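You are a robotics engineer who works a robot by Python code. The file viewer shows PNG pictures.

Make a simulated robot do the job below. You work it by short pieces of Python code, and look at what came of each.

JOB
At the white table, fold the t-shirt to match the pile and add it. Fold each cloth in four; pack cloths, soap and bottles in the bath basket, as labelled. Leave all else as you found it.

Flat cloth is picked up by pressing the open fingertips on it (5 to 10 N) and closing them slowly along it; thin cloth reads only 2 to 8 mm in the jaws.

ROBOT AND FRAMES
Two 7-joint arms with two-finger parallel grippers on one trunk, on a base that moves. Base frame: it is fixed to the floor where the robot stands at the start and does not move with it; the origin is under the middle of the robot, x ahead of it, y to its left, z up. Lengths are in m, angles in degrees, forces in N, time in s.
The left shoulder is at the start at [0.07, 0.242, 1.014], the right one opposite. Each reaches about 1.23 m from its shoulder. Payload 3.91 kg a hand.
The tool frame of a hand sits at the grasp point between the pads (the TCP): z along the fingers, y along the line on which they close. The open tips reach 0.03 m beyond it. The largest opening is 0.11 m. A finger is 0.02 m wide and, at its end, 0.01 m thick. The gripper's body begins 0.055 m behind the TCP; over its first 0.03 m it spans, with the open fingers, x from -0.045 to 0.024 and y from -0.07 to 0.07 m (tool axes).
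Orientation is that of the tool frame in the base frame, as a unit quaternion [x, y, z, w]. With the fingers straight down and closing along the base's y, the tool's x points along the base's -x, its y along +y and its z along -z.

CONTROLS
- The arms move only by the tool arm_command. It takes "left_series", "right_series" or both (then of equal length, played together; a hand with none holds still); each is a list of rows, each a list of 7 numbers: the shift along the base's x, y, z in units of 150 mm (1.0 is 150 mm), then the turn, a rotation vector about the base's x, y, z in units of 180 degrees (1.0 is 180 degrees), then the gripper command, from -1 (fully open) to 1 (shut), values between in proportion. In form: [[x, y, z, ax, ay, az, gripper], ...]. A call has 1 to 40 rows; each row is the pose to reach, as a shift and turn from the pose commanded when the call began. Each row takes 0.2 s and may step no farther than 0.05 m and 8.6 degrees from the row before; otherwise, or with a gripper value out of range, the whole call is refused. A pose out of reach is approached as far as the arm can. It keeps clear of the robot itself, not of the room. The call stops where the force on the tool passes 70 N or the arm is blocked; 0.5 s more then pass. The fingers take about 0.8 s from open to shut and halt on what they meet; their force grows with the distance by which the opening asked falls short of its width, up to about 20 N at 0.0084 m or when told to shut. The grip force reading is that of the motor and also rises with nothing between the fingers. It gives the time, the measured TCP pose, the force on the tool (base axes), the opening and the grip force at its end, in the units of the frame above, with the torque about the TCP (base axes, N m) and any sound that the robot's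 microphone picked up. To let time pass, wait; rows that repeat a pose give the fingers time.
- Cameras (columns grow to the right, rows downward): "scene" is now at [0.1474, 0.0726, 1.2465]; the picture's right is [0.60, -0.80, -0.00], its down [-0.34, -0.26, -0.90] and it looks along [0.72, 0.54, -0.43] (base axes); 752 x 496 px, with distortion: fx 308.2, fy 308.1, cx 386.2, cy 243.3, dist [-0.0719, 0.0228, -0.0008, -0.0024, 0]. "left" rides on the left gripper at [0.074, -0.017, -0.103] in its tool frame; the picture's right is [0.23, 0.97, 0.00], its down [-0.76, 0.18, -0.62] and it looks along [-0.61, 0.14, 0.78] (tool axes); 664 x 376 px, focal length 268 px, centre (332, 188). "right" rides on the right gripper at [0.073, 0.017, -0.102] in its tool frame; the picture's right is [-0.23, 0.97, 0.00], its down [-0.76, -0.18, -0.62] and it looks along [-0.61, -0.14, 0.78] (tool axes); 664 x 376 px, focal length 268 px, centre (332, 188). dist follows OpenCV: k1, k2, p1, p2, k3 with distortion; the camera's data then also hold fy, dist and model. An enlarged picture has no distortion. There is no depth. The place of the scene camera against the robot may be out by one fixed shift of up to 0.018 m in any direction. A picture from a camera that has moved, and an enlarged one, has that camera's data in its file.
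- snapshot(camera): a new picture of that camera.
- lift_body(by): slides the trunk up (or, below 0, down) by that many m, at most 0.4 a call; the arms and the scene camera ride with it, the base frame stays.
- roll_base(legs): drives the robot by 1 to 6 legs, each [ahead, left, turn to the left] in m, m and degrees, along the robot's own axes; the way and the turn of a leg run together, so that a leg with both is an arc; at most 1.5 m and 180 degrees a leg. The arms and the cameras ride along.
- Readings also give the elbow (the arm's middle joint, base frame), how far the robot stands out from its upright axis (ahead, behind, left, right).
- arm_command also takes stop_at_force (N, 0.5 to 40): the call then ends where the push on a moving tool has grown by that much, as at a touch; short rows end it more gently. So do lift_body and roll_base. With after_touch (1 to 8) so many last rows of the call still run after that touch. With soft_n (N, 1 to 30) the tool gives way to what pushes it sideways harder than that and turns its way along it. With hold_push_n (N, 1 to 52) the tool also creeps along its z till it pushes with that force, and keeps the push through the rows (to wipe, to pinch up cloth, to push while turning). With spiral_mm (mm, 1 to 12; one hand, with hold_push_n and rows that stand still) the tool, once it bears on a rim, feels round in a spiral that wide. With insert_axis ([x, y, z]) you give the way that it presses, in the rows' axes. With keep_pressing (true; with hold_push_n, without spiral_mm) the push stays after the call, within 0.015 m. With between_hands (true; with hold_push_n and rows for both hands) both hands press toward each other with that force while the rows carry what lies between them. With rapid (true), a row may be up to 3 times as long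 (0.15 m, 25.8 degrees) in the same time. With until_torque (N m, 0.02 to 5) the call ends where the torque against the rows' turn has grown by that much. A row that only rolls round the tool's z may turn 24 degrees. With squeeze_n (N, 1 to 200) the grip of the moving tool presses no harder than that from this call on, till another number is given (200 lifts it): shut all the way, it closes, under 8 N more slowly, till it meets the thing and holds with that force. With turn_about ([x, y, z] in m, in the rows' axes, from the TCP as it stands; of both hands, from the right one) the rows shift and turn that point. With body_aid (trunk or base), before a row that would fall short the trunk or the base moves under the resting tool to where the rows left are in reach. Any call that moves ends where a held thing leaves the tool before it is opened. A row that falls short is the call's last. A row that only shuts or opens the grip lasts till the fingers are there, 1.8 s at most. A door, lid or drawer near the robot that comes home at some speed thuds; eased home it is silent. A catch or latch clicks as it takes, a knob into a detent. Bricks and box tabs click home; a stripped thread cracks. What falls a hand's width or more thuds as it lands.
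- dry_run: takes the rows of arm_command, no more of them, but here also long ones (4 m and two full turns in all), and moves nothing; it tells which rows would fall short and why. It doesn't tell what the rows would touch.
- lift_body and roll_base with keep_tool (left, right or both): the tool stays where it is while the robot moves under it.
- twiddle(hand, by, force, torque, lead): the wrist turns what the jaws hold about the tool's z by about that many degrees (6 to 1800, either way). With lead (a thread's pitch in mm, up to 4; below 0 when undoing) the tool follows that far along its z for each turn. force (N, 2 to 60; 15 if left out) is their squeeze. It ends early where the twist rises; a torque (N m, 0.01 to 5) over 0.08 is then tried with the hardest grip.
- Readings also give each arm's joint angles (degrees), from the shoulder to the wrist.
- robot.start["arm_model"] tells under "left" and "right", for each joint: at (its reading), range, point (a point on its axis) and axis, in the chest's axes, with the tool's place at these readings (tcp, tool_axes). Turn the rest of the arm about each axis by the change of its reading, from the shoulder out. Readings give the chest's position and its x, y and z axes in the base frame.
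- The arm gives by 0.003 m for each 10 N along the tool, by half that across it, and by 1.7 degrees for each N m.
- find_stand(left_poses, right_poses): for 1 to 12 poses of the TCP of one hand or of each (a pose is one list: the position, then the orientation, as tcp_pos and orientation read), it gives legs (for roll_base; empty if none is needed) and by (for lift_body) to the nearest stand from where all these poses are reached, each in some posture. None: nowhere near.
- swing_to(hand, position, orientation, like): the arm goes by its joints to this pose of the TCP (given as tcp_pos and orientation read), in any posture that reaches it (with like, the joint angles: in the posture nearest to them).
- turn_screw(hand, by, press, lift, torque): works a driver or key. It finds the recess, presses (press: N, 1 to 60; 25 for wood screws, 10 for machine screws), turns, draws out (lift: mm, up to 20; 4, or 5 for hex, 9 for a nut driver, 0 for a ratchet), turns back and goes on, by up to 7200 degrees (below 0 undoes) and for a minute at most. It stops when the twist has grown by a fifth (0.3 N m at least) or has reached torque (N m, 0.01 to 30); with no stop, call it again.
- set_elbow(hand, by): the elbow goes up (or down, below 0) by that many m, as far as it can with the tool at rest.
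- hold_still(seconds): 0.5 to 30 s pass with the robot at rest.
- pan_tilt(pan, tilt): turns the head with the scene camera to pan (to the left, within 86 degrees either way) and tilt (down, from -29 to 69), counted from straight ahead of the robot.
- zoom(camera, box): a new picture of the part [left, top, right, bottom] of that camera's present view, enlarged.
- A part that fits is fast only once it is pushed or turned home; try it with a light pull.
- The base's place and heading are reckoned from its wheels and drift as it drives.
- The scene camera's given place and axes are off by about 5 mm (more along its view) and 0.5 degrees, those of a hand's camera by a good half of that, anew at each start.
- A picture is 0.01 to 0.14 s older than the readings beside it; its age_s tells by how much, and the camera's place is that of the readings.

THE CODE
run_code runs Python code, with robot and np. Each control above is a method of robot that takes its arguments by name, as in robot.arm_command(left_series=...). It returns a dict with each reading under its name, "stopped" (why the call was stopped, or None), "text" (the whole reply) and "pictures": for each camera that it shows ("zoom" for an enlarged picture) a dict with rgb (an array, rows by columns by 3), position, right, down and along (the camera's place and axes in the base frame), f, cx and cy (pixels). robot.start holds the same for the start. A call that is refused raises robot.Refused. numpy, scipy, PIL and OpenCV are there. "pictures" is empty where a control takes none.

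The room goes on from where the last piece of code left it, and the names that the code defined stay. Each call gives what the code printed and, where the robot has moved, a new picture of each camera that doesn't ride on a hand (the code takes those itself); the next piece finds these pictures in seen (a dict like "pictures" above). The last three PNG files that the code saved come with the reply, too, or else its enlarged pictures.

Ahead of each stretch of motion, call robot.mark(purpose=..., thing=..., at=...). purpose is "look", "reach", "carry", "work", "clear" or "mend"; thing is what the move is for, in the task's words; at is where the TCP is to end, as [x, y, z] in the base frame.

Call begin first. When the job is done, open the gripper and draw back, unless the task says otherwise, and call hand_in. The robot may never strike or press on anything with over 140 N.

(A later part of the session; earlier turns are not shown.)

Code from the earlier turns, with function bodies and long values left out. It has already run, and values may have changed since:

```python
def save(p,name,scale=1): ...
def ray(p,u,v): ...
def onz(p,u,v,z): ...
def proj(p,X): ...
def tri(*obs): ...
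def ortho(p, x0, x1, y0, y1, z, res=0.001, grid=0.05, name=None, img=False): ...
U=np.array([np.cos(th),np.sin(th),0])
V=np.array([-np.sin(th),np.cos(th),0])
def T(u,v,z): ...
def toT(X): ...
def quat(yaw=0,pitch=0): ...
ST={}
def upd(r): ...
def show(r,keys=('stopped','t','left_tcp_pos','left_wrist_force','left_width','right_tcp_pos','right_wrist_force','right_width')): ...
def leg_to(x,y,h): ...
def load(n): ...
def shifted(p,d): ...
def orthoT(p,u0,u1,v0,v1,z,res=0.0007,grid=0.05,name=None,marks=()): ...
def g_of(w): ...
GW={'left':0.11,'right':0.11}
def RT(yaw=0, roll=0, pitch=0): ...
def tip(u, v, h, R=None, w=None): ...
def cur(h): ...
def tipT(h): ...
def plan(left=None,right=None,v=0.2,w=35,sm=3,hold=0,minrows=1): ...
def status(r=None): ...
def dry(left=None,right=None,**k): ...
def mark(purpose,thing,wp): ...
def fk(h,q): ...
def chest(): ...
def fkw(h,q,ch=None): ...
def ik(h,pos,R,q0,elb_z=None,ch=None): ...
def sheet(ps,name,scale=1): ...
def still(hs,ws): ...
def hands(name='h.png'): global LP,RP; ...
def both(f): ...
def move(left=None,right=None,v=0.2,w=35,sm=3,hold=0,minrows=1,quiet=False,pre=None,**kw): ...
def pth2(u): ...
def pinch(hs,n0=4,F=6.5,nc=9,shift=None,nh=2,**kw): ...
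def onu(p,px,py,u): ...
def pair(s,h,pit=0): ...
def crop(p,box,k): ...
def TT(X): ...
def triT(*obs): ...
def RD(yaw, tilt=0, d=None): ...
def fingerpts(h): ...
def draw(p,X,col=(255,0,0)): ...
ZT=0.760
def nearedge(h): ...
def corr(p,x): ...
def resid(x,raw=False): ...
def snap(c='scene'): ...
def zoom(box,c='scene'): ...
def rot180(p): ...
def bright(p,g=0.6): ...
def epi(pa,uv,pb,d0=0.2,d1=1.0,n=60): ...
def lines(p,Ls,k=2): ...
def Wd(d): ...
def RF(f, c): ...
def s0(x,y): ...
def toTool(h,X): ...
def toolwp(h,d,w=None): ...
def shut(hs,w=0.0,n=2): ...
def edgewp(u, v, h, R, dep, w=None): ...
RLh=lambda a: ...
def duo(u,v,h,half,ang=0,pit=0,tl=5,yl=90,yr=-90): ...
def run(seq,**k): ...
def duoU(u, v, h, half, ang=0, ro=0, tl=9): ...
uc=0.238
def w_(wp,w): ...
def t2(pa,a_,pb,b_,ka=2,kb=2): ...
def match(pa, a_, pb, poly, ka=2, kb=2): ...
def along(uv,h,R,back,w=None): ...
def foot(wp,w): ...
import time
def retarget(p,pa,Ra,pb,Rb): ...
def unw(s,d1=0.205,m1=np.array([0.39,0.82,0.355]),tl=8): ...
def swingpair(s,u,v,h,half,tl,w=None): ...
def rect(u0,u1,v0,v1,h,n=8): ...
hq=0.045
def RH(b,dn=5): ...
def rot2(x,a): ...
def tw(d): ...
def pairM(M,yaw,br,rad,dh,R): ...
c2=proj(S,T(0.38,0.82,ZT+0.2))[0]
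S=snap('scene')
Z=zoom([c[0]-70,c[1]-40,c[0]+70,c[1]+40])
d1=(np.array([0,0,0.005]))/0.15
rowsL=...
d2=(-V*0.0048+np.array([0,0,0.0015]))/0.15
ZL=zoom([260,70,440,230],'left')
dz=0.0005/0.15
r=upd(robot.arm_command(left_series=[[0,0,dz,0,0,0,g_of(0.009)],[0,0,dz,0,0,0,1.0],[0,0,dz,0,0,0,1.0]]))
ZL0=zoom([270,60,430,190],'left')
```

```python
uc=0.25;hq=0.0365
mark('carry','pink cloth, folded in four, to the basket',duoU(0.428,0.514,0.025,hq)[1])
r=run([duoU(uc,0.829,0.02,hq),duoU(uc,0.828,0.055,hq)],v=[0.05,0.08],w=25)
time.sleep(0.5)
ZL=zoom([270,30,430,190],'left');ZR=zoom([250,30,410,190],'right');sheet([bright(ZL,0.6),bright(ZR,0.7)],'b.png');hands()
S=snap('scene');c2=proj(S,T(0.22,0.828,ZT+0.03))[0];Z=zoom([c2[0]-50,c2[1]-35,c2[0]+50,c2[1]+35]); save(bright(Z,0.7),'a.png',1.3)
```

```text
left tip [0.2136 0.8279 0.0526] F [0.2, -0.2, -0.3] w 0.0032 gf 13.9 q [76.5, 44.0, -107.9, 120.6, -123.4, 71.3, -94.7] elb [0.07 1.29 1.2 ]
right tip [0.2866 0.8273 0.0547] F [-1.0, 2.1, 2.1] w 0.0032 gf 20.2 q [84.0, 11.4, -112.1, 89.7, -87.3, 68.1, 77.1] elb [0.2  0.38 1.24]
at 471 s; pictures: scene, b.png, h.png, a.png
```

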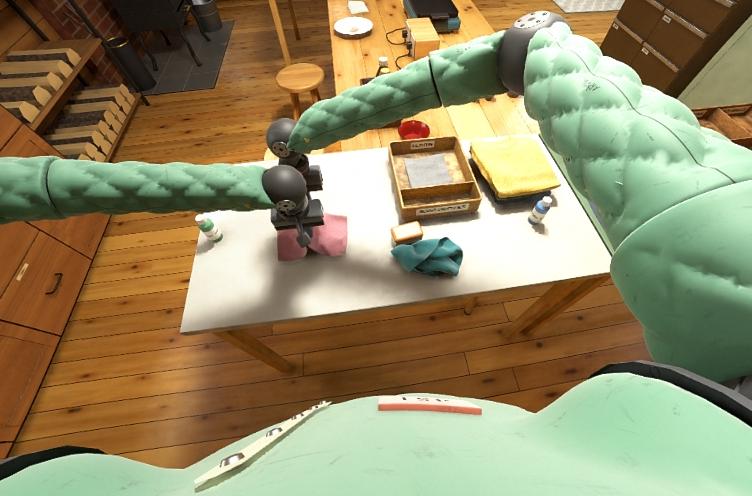

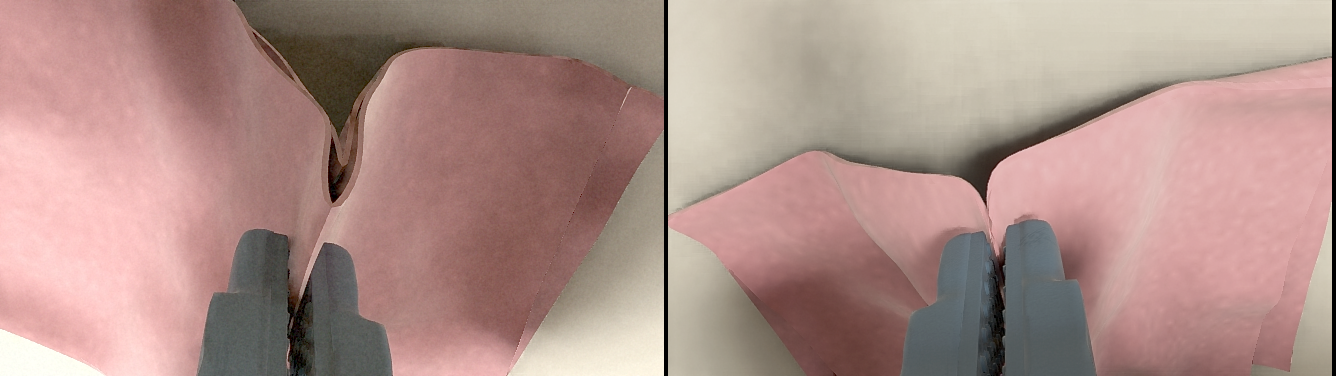

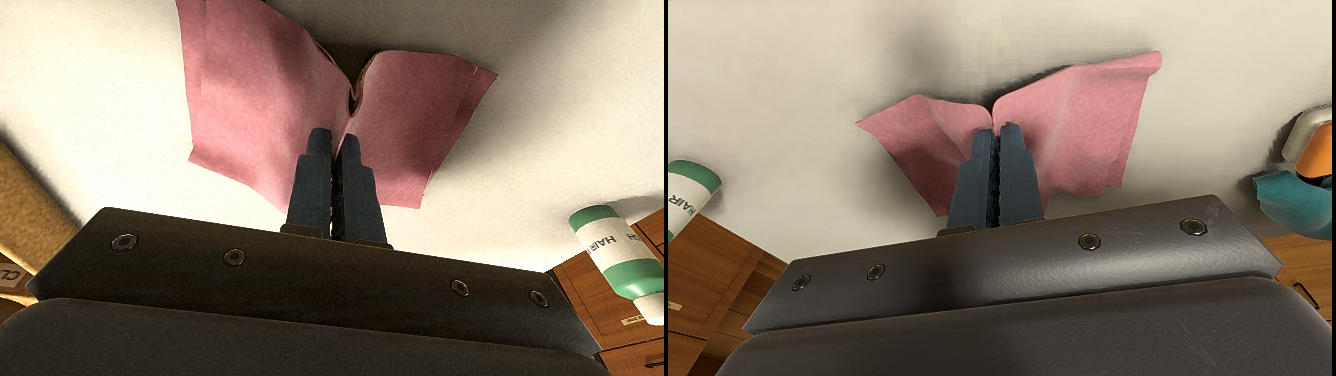

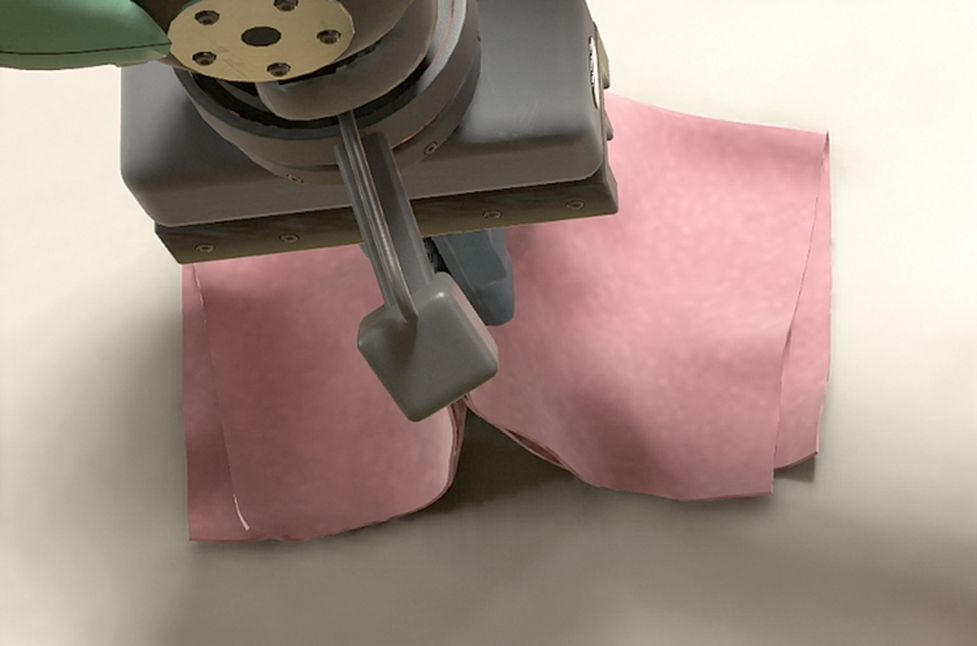

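```python
seq=[duoU(0.255,0.80,0.12,hq),duoU(0.28,0.75,0.17,hq),duoU(0.34,0.66,0.205,hq),duoU(0.436,0.47,0.205,hq),duoU(0.438,0.405,0.19,hq),duoU(0.438,0.398,0.155,hq)]
dry(left=[a for a,b in seq],right=[b for a,b in seq],v=0.14)
r=run(seq,v=[0.11,0.13,0.15,0.15,0.1,0.08],w=25)
time.sleep(0.6)
S=snap('scene');c2=proj(S,T(0.425,0.44,ZT+0.06))[0];Z=zoom([c2[0]-60,c2[1]-45,c2[0]+60,c2[1]+45]); save(bright(Z,0.8),'a.png',1.3);hands()
ZL=zoom([240,0,440,185],'left');ZR=zoom([230,0,430,185],'right');sheet([bright(ZL,0.7),bright(ZR,0.7)],'b.png')
```

```text
23 rows: every row is in reach
left tip [0.4014 0.398  0.1545] F [0.7, -0.1, -0.8] w 0.0032 gf 13.3 q [82.1, -3.2, -98.1, 71.6, -104.4, 78.0, -102.3] elb [0.2  0.87 1.23]
right tip [0.4745 0.3981 0.1543] F [-1.2, 1.9, 2.1] w 0.0032 gf 20.1 q [91.0, 39.5, -110.1, 79.4, -80.2, 77.8, 37.4] elb [0.1  0.14 1.3 ]
at 478 s; pictures: scene, a.png, h.png, b.png
```

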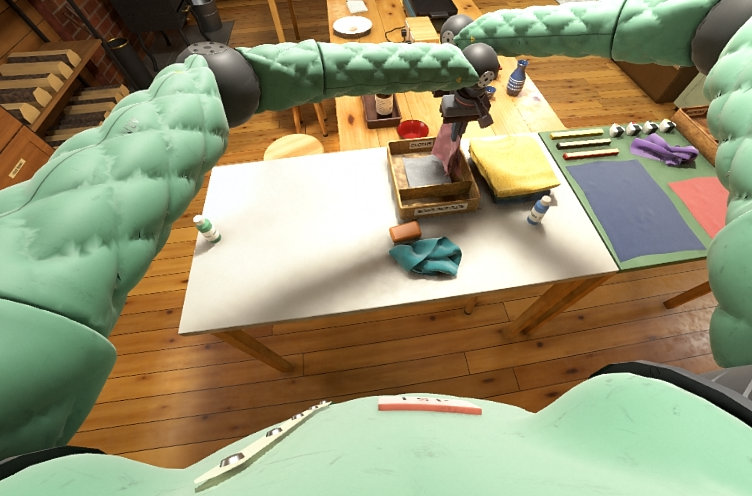

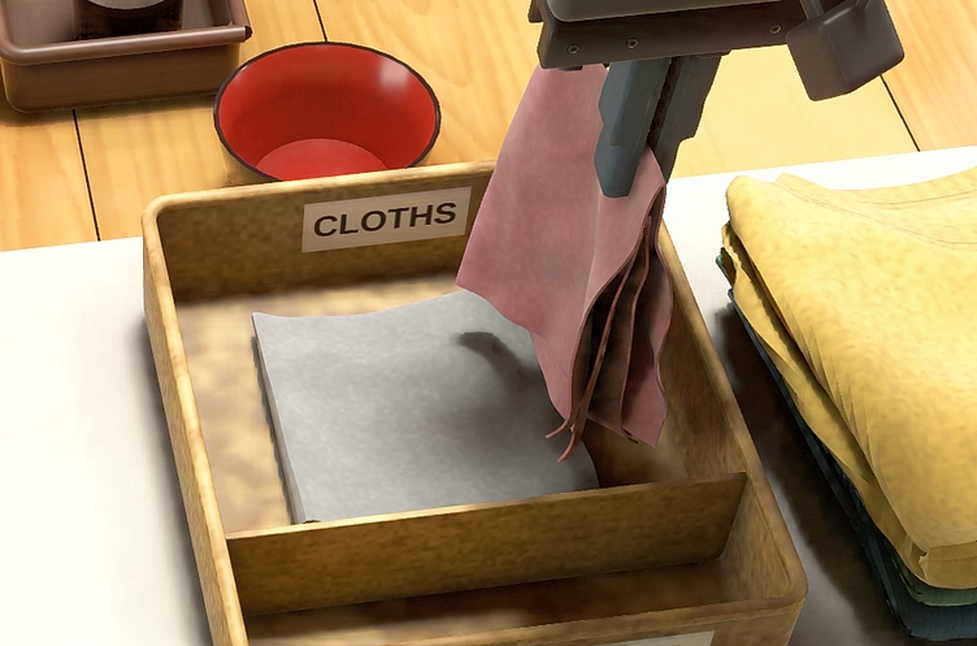

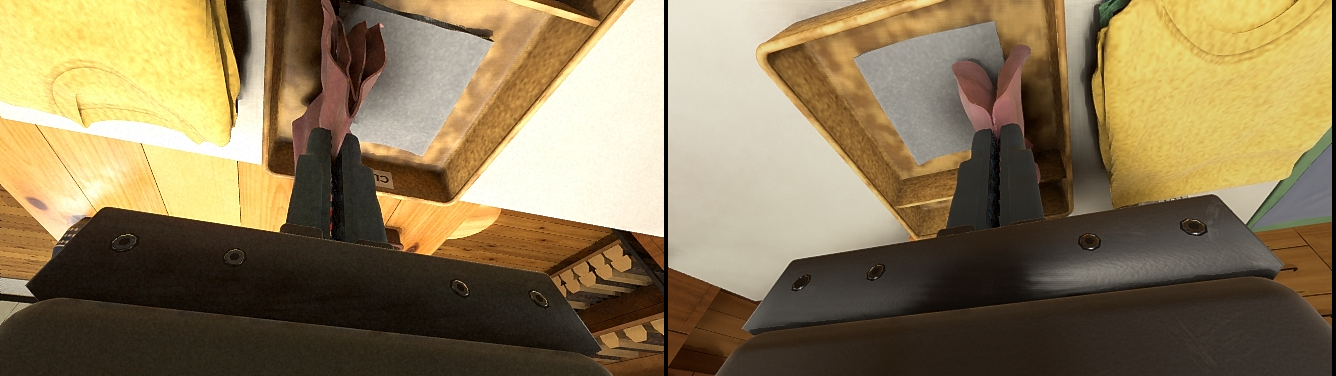

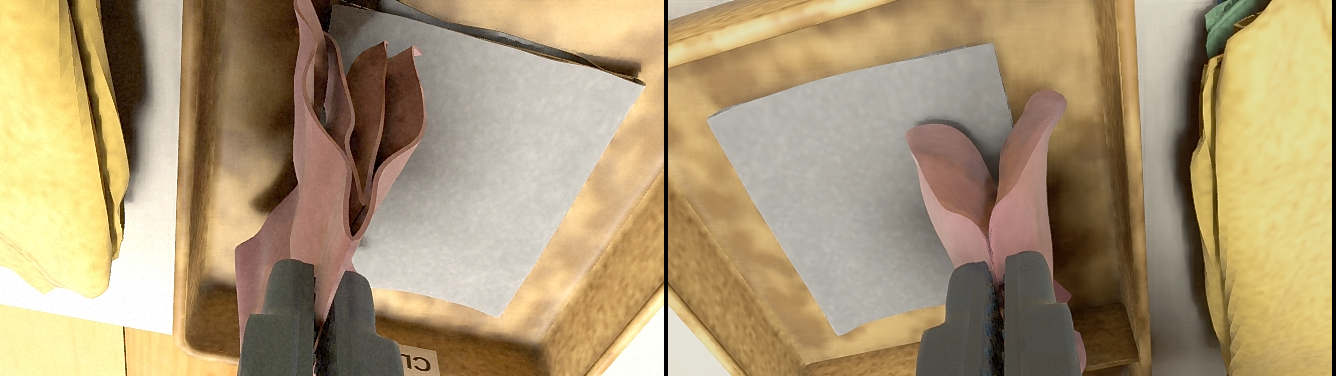

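```python
print('near outer +V',t2(ZL,(420,55),Z,(547,436),1,1.3),t2(ZL,(414,46),Z,(547,436),1,1.3))
print('near inner +V',t2(ZL,(387,42),Z,(560,461),1,1.3))
print('near inner -V',t2(ZL,(327,33),Z,(636,442),1,1.3))
print('near outer -V',t2(ZL,(301,-3),Z,(654,446),1,1.3))
print('far +V',t2(ZR,(907-668,131),Z,(457,283),1,1.3))
print('far -V',tri((ZR,1055-668,93),(ZL,238,248)),TT(tri((ZR,1055-668,93),(ZL,238,248))[0]))
print('grey top',t2(ZL,(645,85),Z,(303,522),1,1.3),t2(ZR,(708-668,118),Z,(253,313),1,1.3))
```

```text
near outer +V (array([0.3646, 0.4243, 0.0533]), [0.0011, 0.0011]) (array([0.3638, 0.4228, 0.0526]), [0.0029, 0.0029])
near inner +V (array([0.3685, 0.4143, 0.0327]), [0.0012, 0.0012])
near inner -V (array([0.3654, 0.3875, 0.0456]), [0.0025, 0.0025])
near outer -V (array([0.3586, 0.3788, 0.0469]), [0.0008, 0.0008])
far +V (array([0.4787, 0.4362, 0.0367]), [0.0008, 0.0008])
far -V (array([0.9512, 0.6867, 0.7907]), [0.0015, 0.0015]) [0.4762 0.3699 0.0307]
grey top (array([0.3615, 0.527 , 0.0203]), [0.0013, 0.0013]) (array([0.4973, 0.5261, 0.0144]), [0.0009, 0.0009])
at 478 s; pictures: none, as the robot has not moved
```

```python
uq=0.440
seq=[duoU(uq,0.369,0.148,hq),duoU(uq,0.368,0.129,hq),duoU(uq,0.405,0.128,hq,0,-3),duoU(uq,0.442,0.125,hq,0,-6),duoU(uq,0.478,0.096,hq,0,-9),duoU(uq,0.511,0.052,hq,0,-12),duoU(uq,0.525,0.026,hq,0,-14)]
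dry(left=[a for a,b in seq],right=[b for a,b in seq],v=0.07)
r=run(seq,v=0.07,w=25,sm=2)
S=snap('scene');Z=zoom([c2[0]-60,c2[1]-40,c2[0]+60,c2[1]+50]); save(bright(Z,0.8),'a.png',1.3);hands()
```

```text
21 rows: every row is in reach
left tip [0.4041 0.5247 0.0262] F [-0.1, -0.4, 0.1] w 0.0032 gf 13.7 q [72.8, 13.1, -99.3, 81.8, -111.3, 59.1, -104.3] elb [0.18 1.02 1.15]
right tip [0.4772 0.5251 0.0265] F [-0.9, 1.2, 2.0] w 0.0032 gf 20.2 q [84.6, 22.3, -116.5, 70.2, -87.9, 77.1, 50.1] elb [0.17 0.28 1.25]
at 482 s; pictures: scene, a.png, h.png
```

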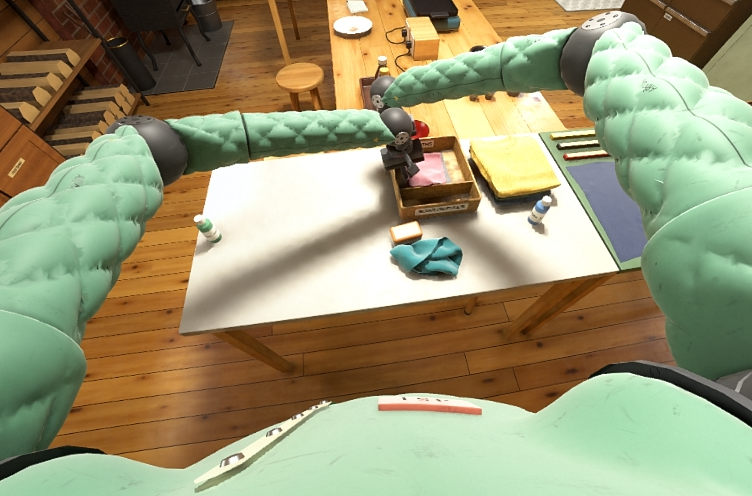

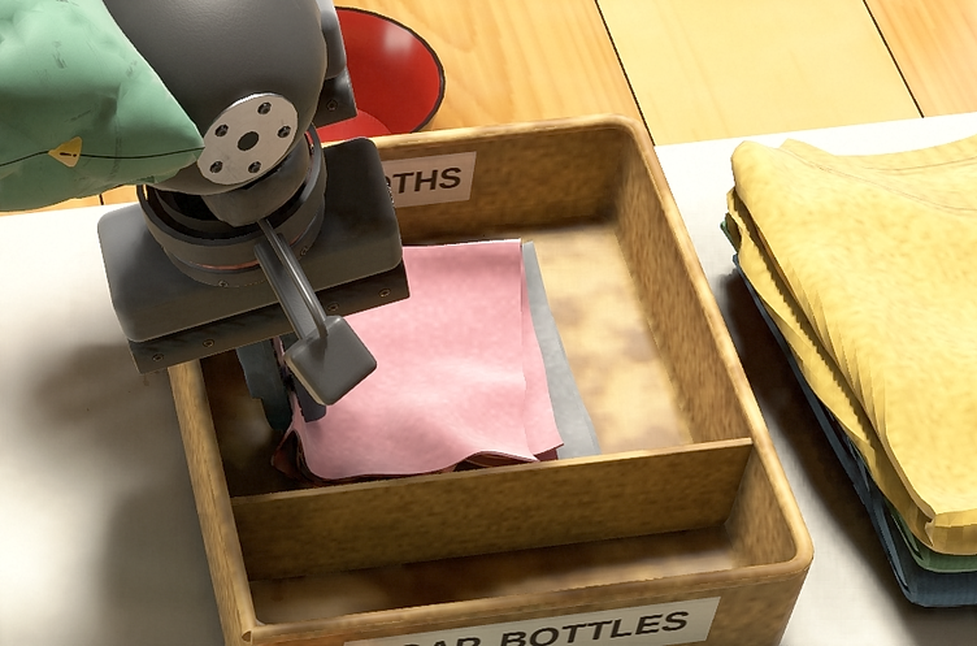

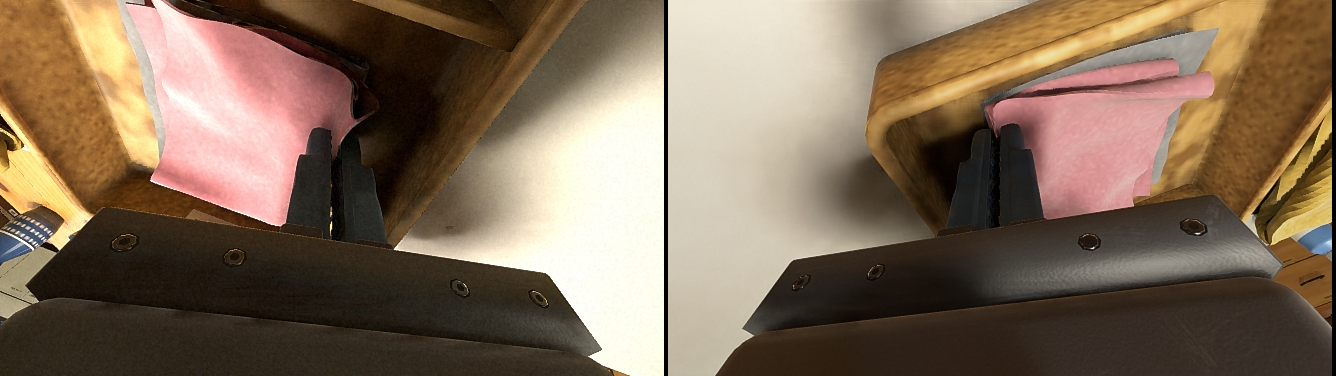

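```python
ZL=zoom([110,0,400,150],'left');save(bright(ZL,0.45),'b.png',2)
ZR=zoom([300,10,570,160],'right');save(bright(ZR,0.8),'a.png',1.8)
```

```text
at 482 s; pictures: b.png, a.png
```

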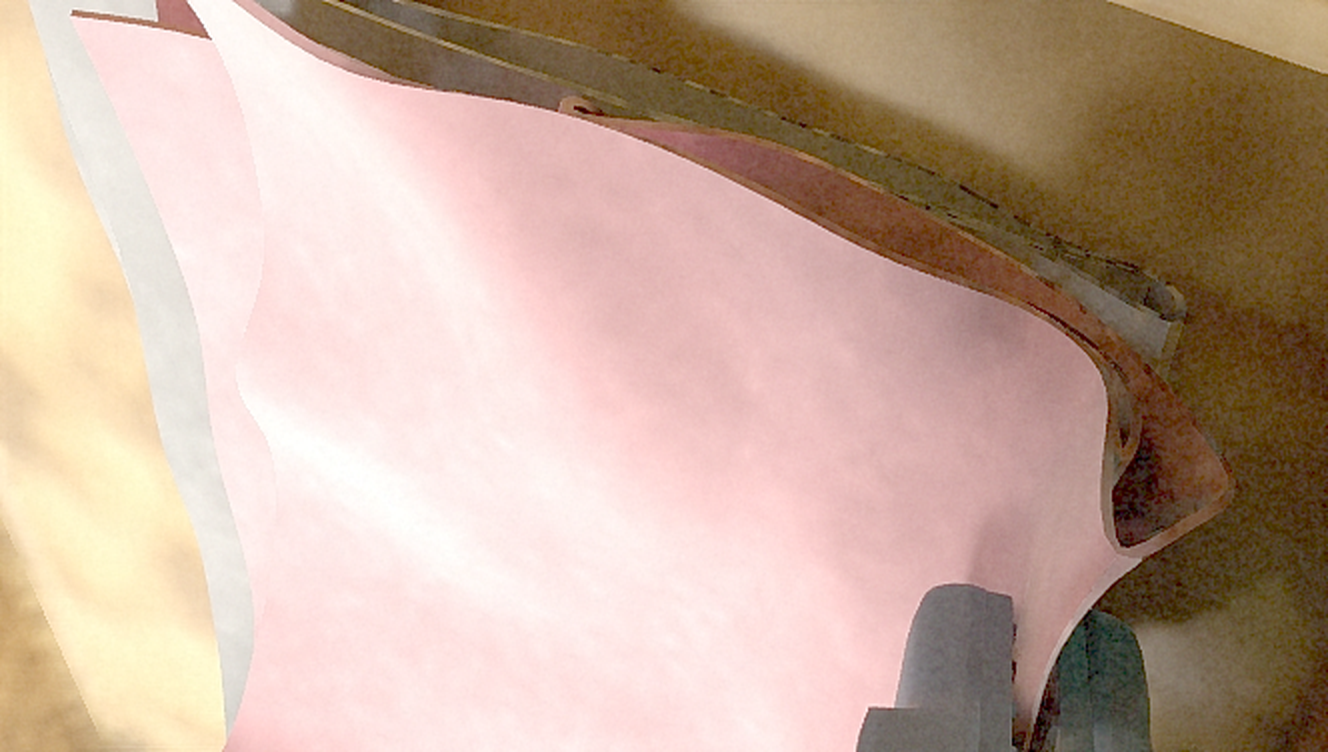

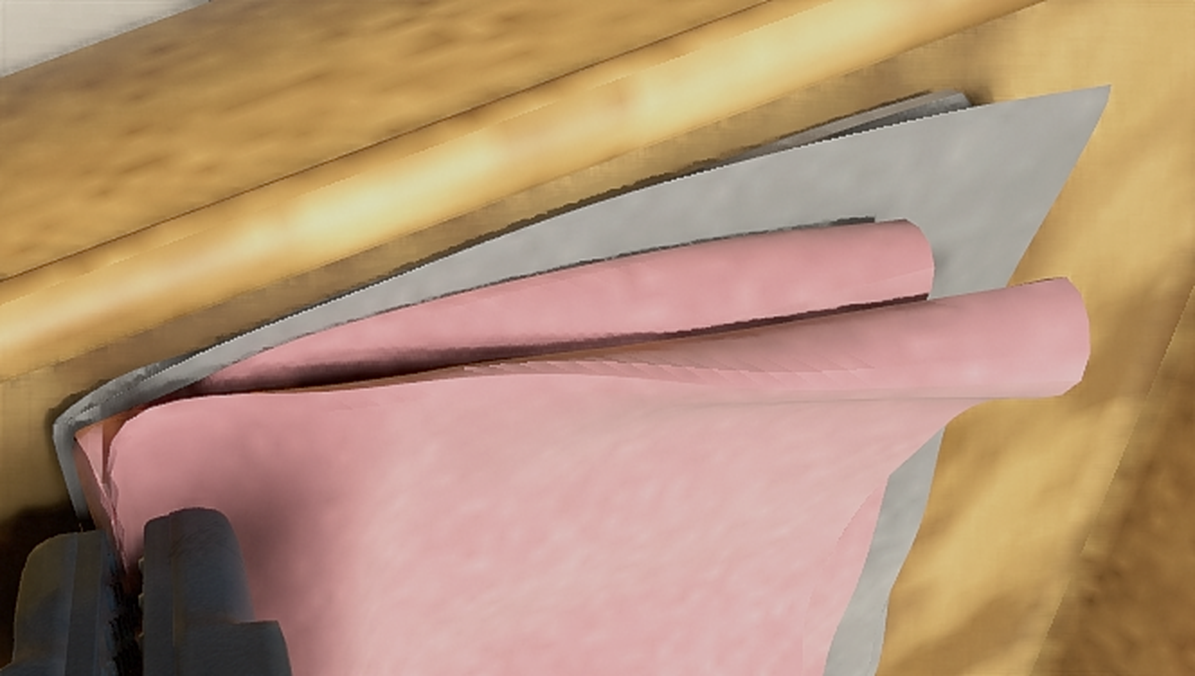

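```python
for nm,a,h in [('bend',(562,103),0.017),('foldcorner',(1232,485),0.02),('inner top corner',(72,13),0.024),('grey corner',(1183,300),0.012)]:
    print(nm,TT(onz(ZL,a[0]/2,a[1]/2,ZT+h)))
ZL2=zoom([170,0,280,60],'left');save(bright(ZL2,0.45),'b.png',2)
Z2=zoom([412,168,452,195]);save(bright(Z2,0.6),'a.png',1.6)
```

```text
bend [0.3625 0.4608 0.017 ]
foldcorner [0.3755 0.5403 0.02  ]
inner top corner [0.368  0.4093 0.024 ]
grey corner [0.362  0.5285 0.012 ]
at 482 s; pictures: b.png, a.png
```

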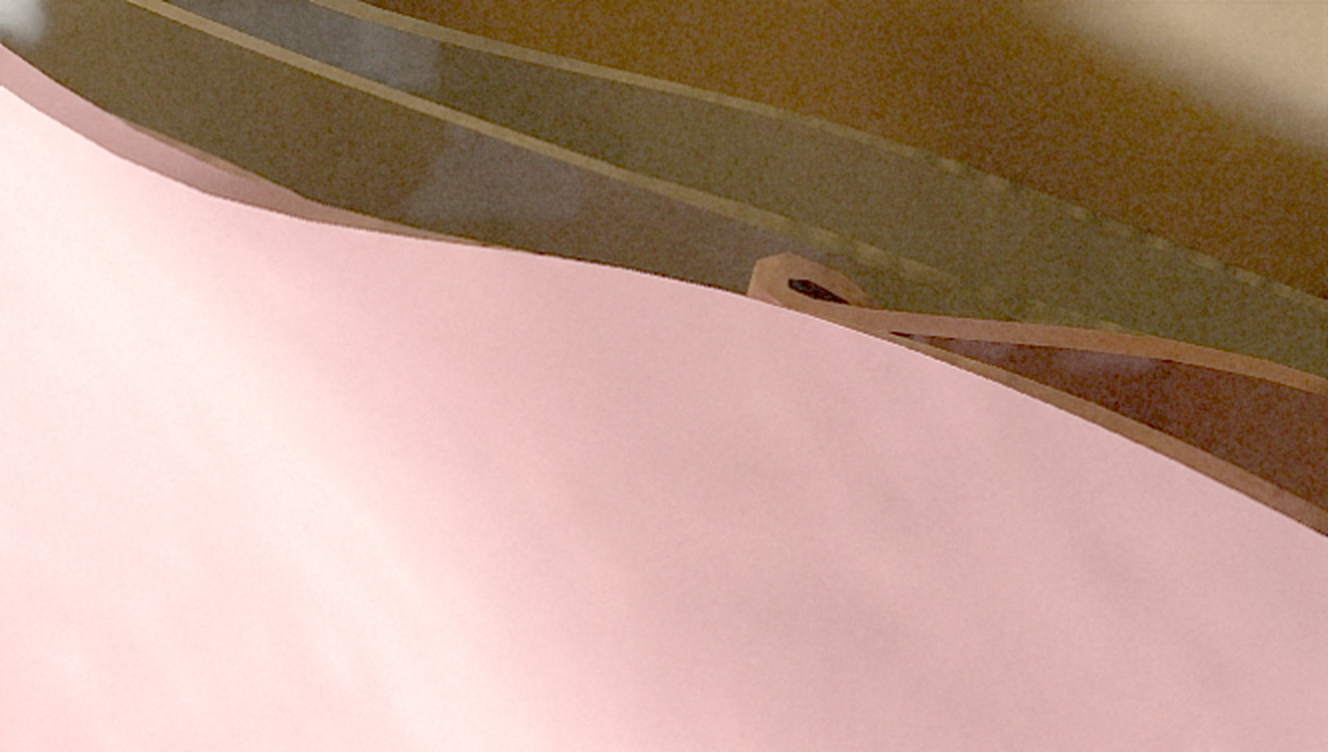

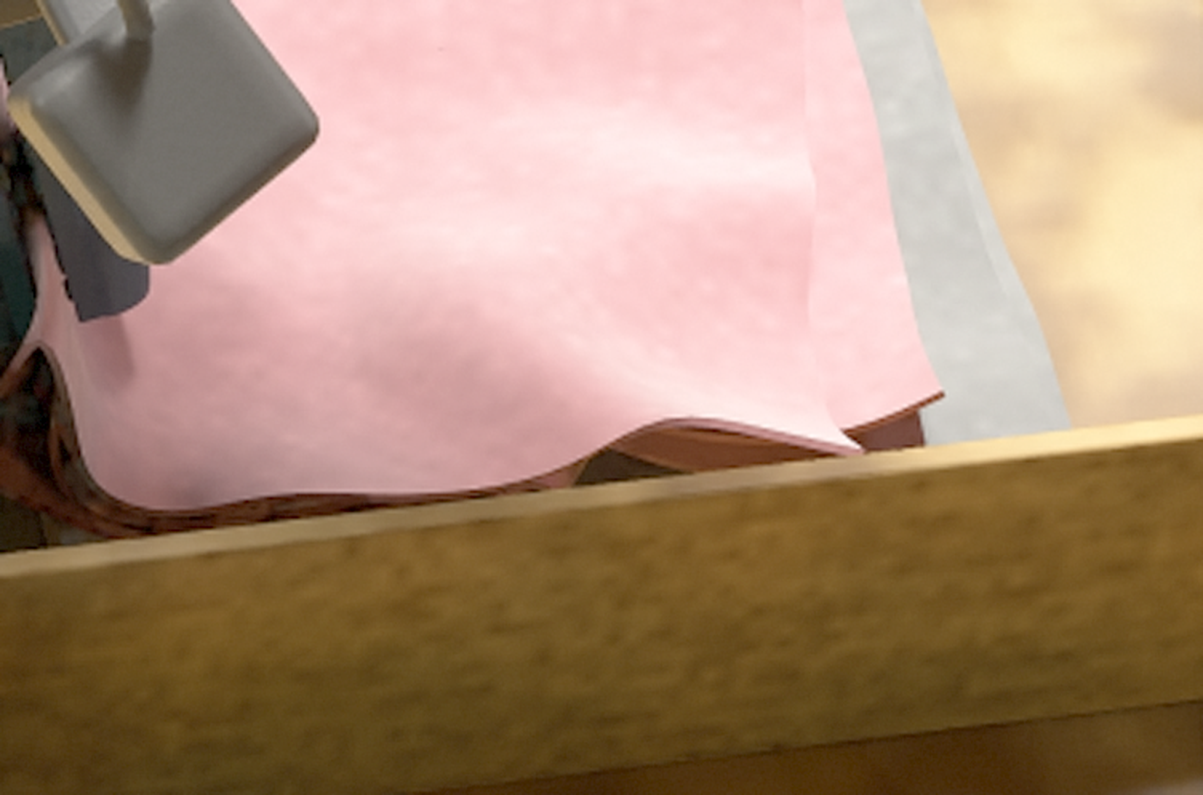

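```python
seq=[duoU(uq,0.512,0.075,hq,0,-8),duoU(uq,0.515,0.135,hq,0,-4),duoU(uq,0.575,0.137,hq,0,-3),duoU(uq,0.68,0.137,hq),duoU(uq,0.685,0.137,hq),
     duoU(uq,0.575,0.127,hq,0,3),duoU(uq,0.53,0.11,hq,0,7),duoU(uq,0.495,0.085,hq,0,11)]
dry(left=[a for a,b in seq],right=[b for a,b in seq],v=0.1)
mark('mend','tucked tip of the pink cloth',duoU(uq,0.412,0.026,hq,0,15)[1])
r=run(seq,v=[0.09,0.1,0.1,0.1,0.02,0.1,0.08,0.08],w=25)
S=snap('scene');c3=proj(S,T(0.425,0.54,ZT+0.06))[0];Z=zoom([c3[0]-45,c3[1]-35,c3[0]+45,c3[1]+35]); save(bright(Z,0.9),'a.png',1.4);hands()
ZL=zoom([300,50,520,190],'left');ZR=zoom([130,0,370,170],'right');sheet([bright(ZL,0.9),bright(ZR,0.8)],'b.png')
```

```text
27 rows: every row is in reach
left tip [0.4026 0.4951 0.0849] F [0.1, 0.1, -0.8] w 0.0032 gf 13.8 q [80.6, 1.1, -104.6, 74.6, -107.8, 81.3, -102.4] elb [0.2  0.91 1.22]
right tip [0.476  0.4953 0.085 ] F [-0.5, 2.3, 2.3] w 0.0032 gf 19.8 q [82.4, 34.9, -104.6, 75.9, -77.4, 70.0, 35.8] elb [0.12 0.17 1.24]
at 488 s; pictures: scene, a.png, h.png, b.png
```

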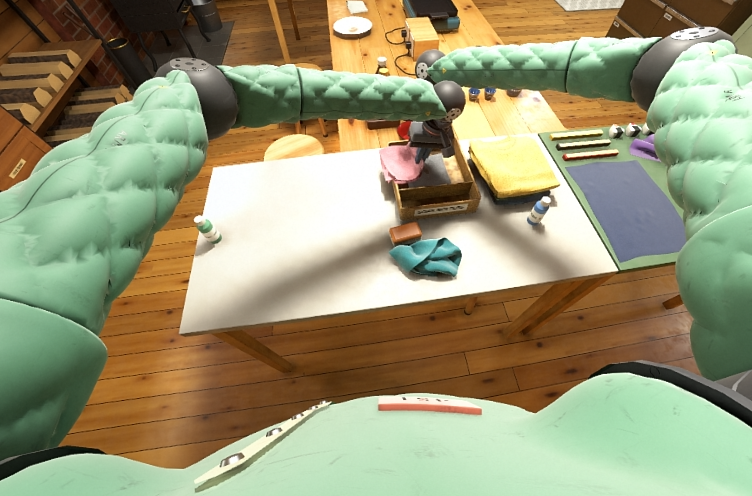

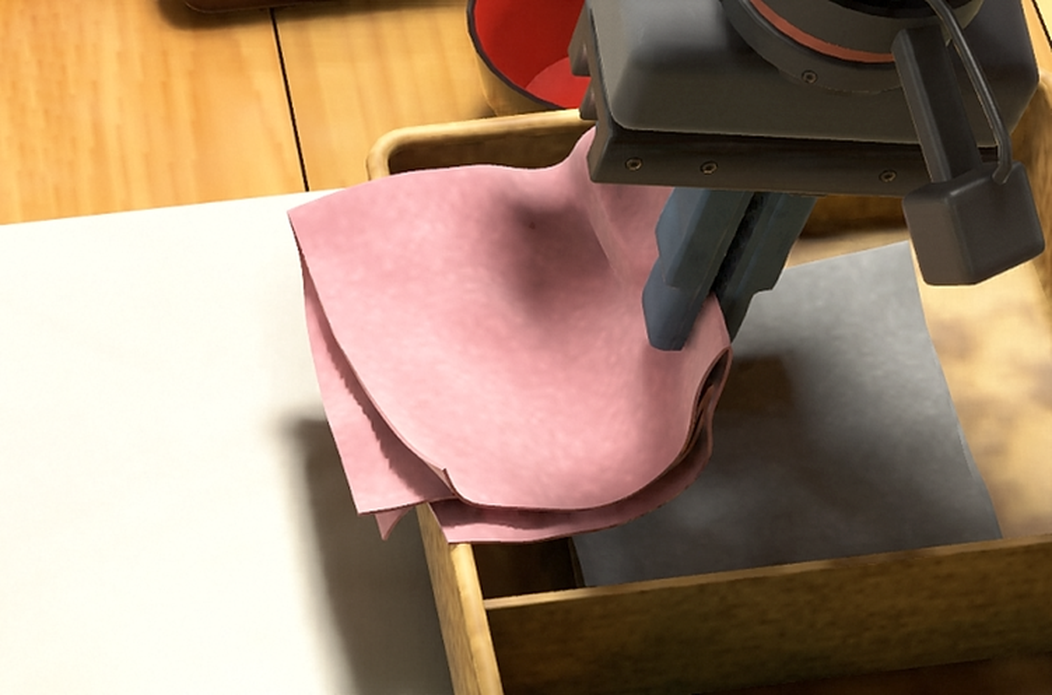

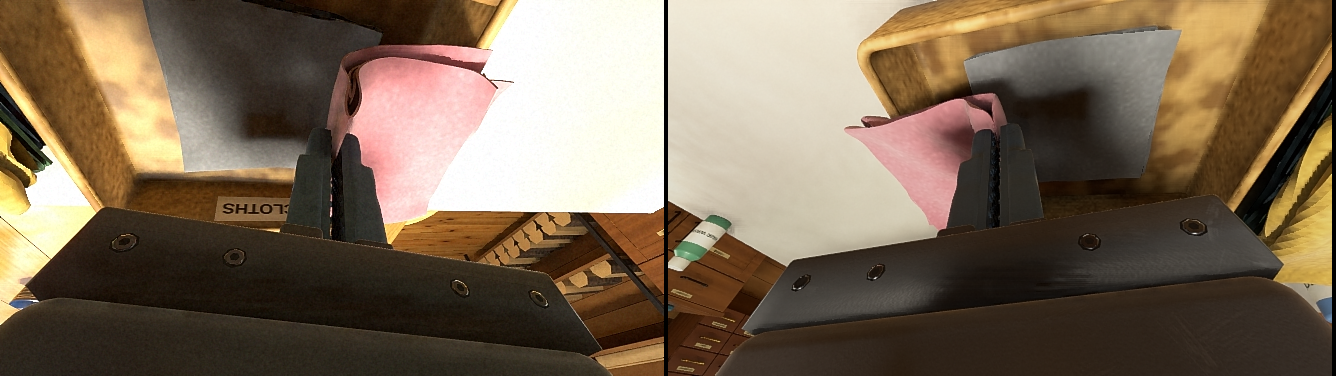

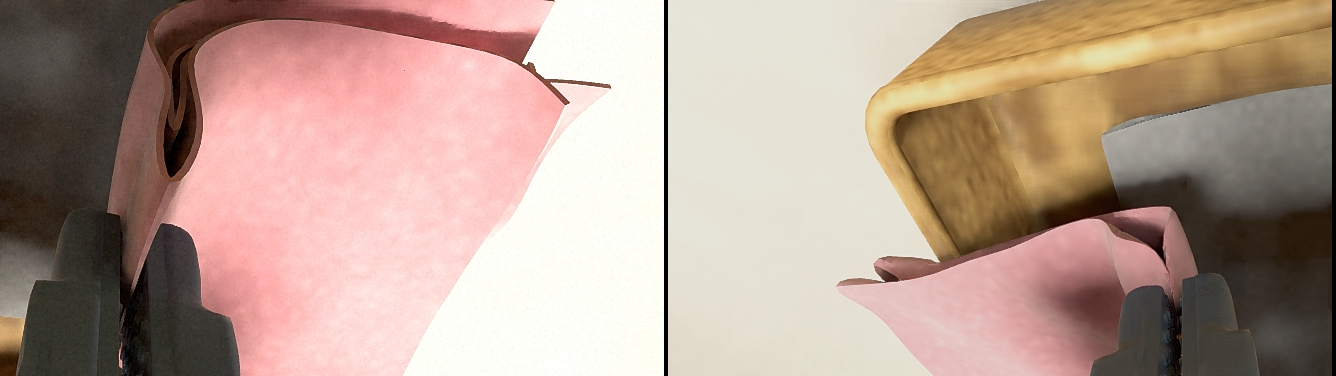

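```python
seq=[duoU(uq,0.462,0.066,hq,0,14),duoU(uq,0.432,0.048,hq,0,16),duoU(uq,0.406,0.027,hq,0,17)]
mark('carry','pink cloth, folded in four, into the basket',seq[-1][1])
r=run(seq,v=0.06,w=25,sm=2)
S=snap('scene');c3=proj(S,T(0.425,0.47,ZT+0.03))[0];Z=zoom([c3[0]-45,c3[1]-35,c3[0]+45,c3[1]+35]); save(bright(Z,0.9),'a.png',1.4);hands()
ZL=zoom([290,20,560,190],'left');ZR=zoom([130,0,370,170],'right');sheet([bright(ZL,0.55),bright(ZR,0.7)],'b.png')
```

```text
left tip [0.4038 0.4055 0.0271] F [-0.2, -0.2, -0.9] w 0.0032 gf 13.5 q [76.2, -13.3, -107.8, 54.7, -107.6, 83.4, -107.1] elb [0.17 0.78 1.18]
right tip [0.4766 0.4056 0.0261] F [-0.2, 2.5, 2.5] w 0.0032 gf 20.6 q [77.1, 39.7, -102.7, 70.2, -72.0, 66.9, 22.5] elb [0.09 0.14 1.2 ]
at 491 s; pictures: scene, a.png, h.png, b.png
```

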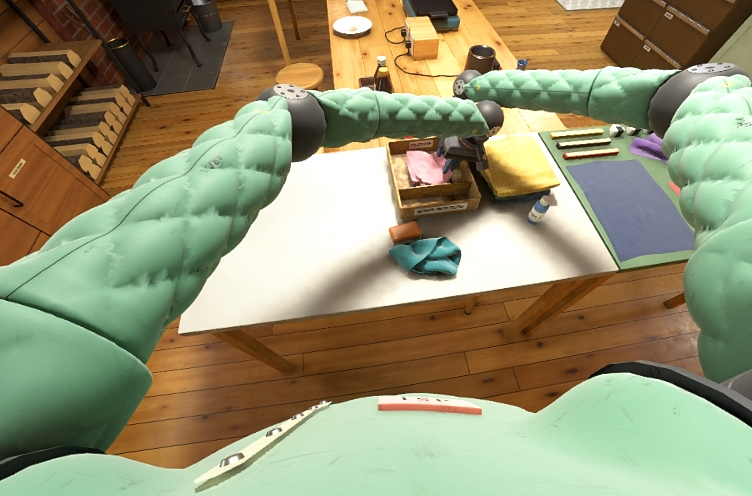

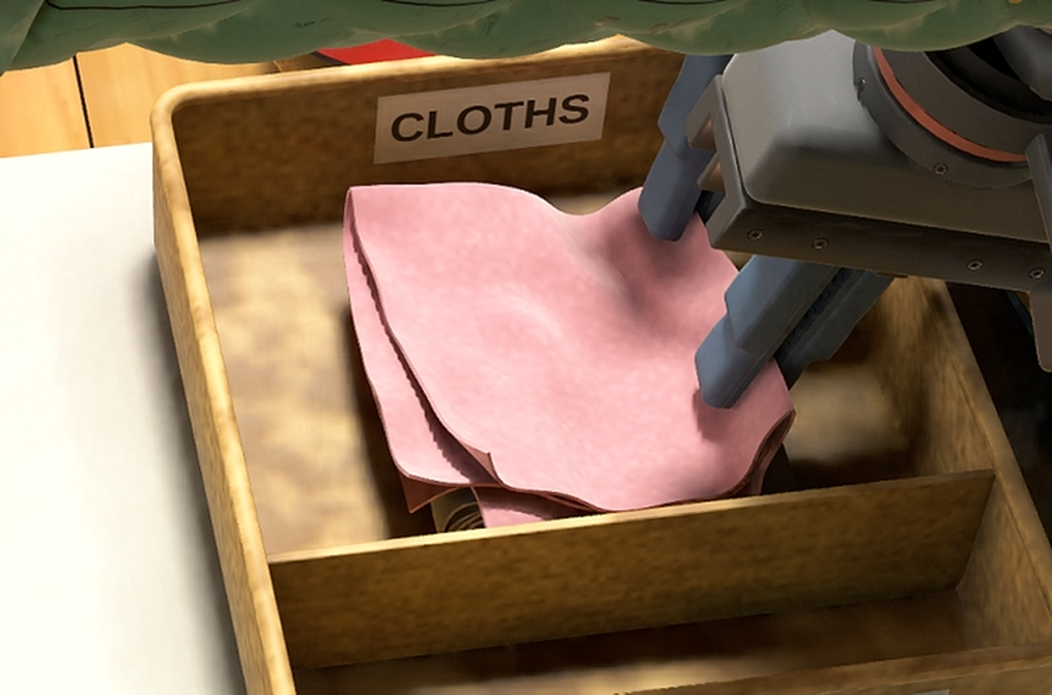

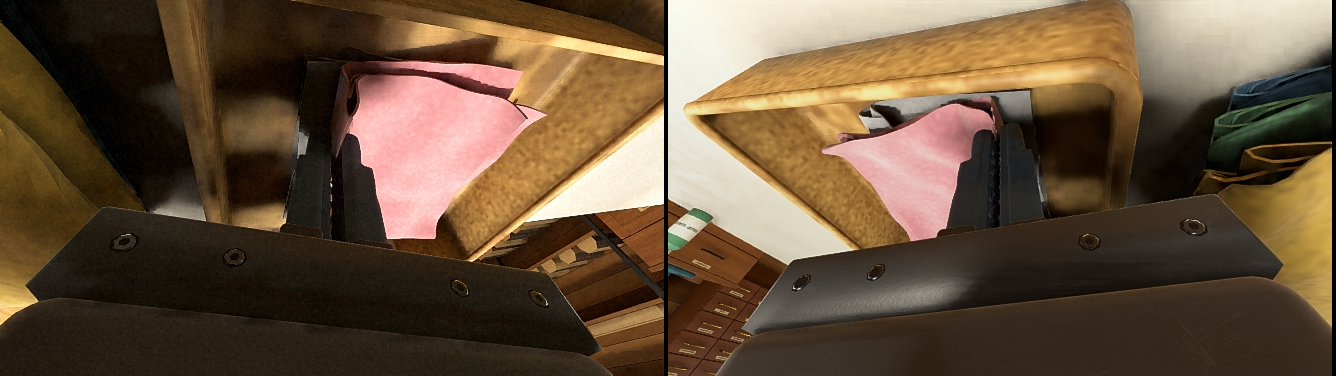

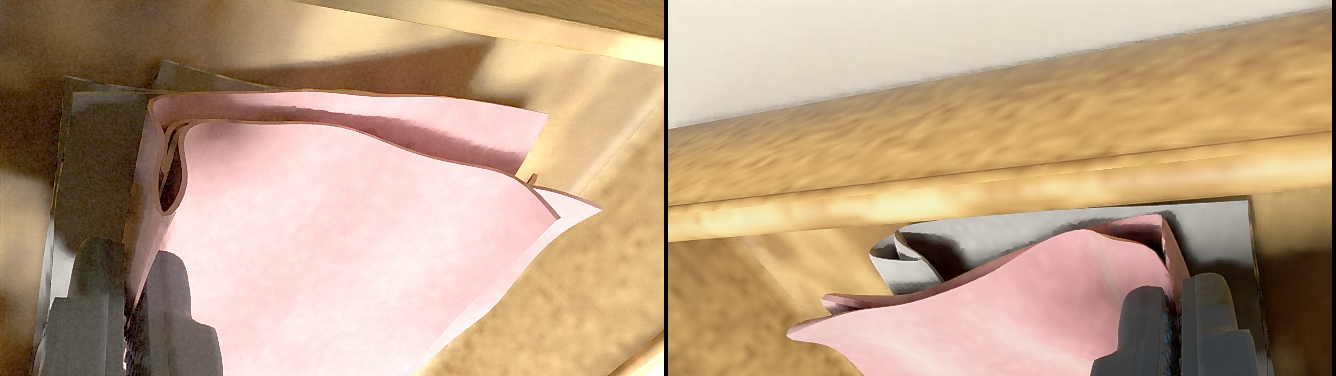

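```python
print('grey near corners',TT(onz(ZL,65,77,ZT+0.012)),TT(onz(ZL,163,60,ZT+0.007)))
print('grey far right',TT(onz(ZR,1249-668,200,ZT+0.012)))
print('pink bottom near corner',t2(ZL,(548,114),Z,(487,527),1,1.4),[TT(onz(ZL,548,114,ZT+h)) for h in (0.015,0.025,0.035)])
print('pink inner corner',t2(ZL,(601,209),Z,(405,472),1,1.4),'top corner',t2(ZL,(558,218),Z,(490,452),1,1.4))
print('far corner',t2(ZR,(788-668,336),Z,(350,187),1,1.4))
print('loop',[TT(onz(ZR,870-668,252,ZT+h)) for h in (0.01,0.02,0.03)],[TT(onz(ZR,897-668,232,ZT+h)) for h in (0.005,0.02,0.03)])
ZR2=zoom([170,70,280,150],'right');save(bright(ZR2,0.7),'b.png',1.8)
Z2=zoom([410,168,440,192]);save(bright(Z2,0.5),'a.png',1.4)
```

```text
grey near corners [0.3621 0.3854 0.012 ] [0.358  0.4077 0.007 ]
grey far right [0.5    0.3879 0.012 ]
pink bottom near corner (array([0.3505, 0.4955, 0.0319]), [0.0017, 0.0017]) [array([0.355 , 0.5164, 0.015 ]), array([0.3513, 0.5029, 0.025 ]), array([0.3476, 0.4895, 0.035 ])]
pink inner corner (array([0.3659, 0.519 , 0.044 ]), [0.0011, 0.0011]) top corner (array([0.3639, 0.494 , 0.0515]), [0.0005, 0.0005])
far corner (array([0.4894, 0.5145, 0.0462]), [0.0003, 0.0003])
loop [array([0.4914, 0.5095, 0.01  ]), array([0.4976, 0.4971, 0.02  ]), array([0.5039, 0.4848, 0.03  ])] [array([0.4946, 0.4999, 0.005 ]), array([0.5032, 0.4832, 0.02  ]), array([0.509, 0.472, 0.03 ])]
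at 491 s; pictures: b.png, a.png
```

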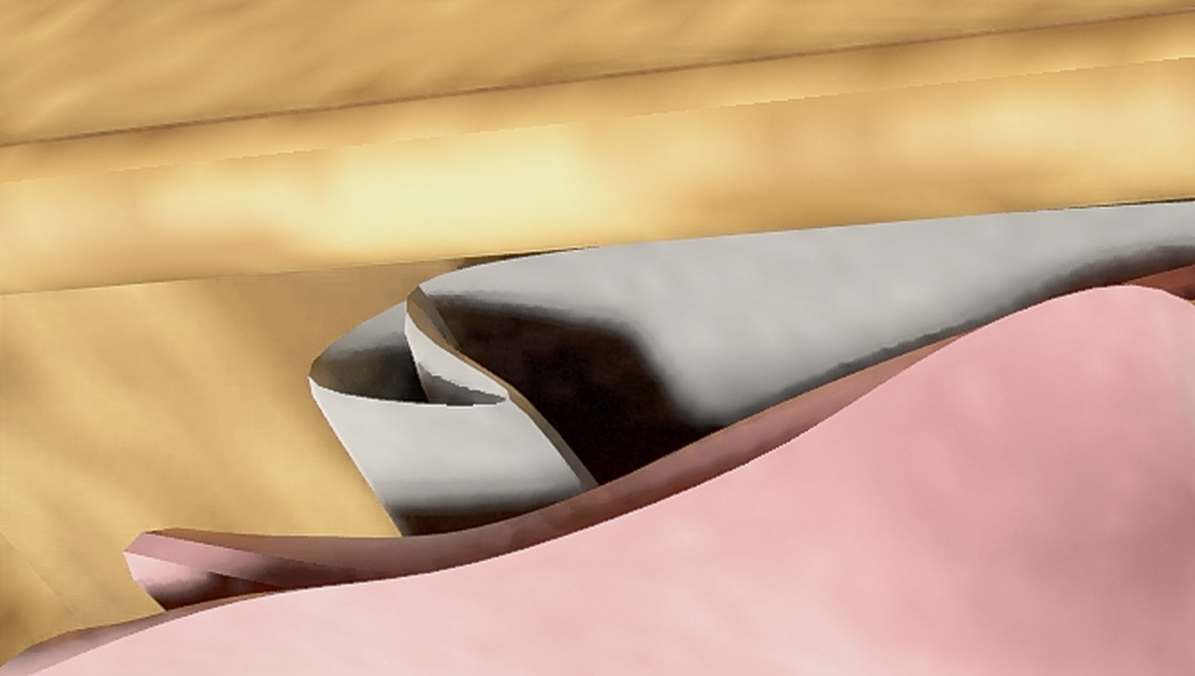

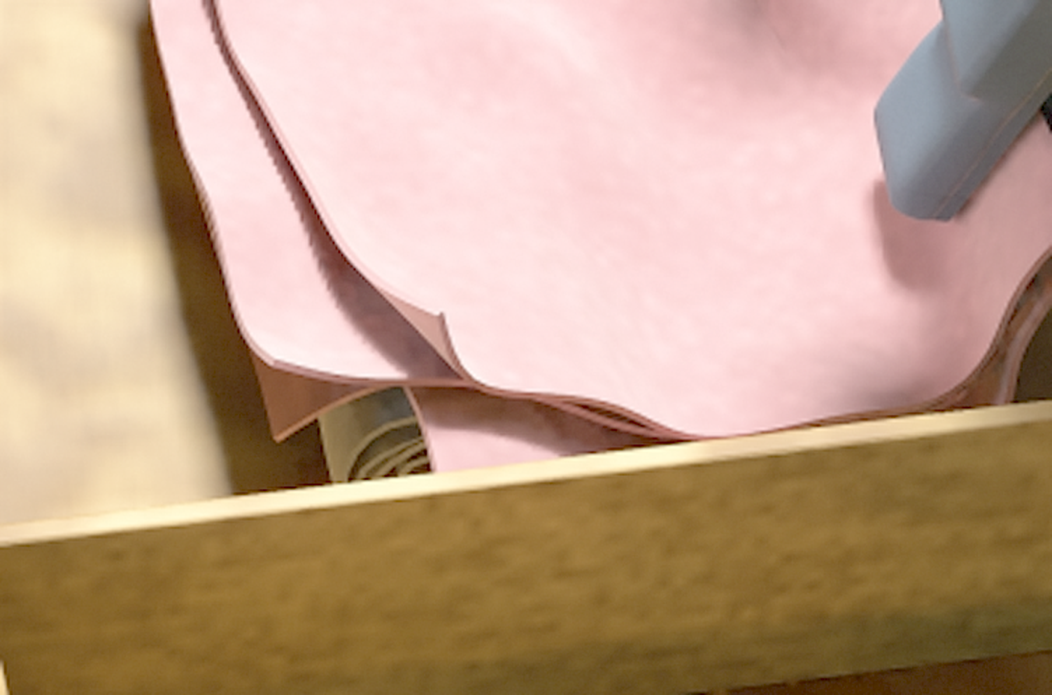

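```python
seq=[duoU(uq,0.42,0.033,hq,0,18),duoU(uq,0.438,0.033,hq,0,18)]
mark('mend','curled margin of the grey cloth',seq[-1][1])
r=run(seq,v=0.04,w=25,sm=2)
time.sleep(0.5)
S=snap('scene');Z=zoom([c3[0]-45,c3[1]-35,c3[0]+45,c3[1]+35]); save(bright(Z,0.8),'a.png',1.4)
ZL=zoom([240,10,560,190],'left');ZR=zoom([130,30,390,190],'right');sheet([bright(ZL,0.55),bright(ZR,0.7)],'b.png')
```

```text
left tip [0.4037 0.4379 0.0331] F [-0.6, 0.0, -0.6] w 0.0032 gf 13.8 q [77.4, -9.9, -108.1, 59.4, -107.3, 84.4, -106.2] elb [0.18 0.81 1.18]
right tip [0.4765 0.4383 0.0334] F [0.1, 2.6, 2.9] w 0.0032 gf 19.4 q [77.4, 38.5, -102.4, 71.8, -72.6, 66.1, 25.1] elb [0.1  0.14 1.2 ]
at 493 s; pictures: scene, a.png, b.png
```

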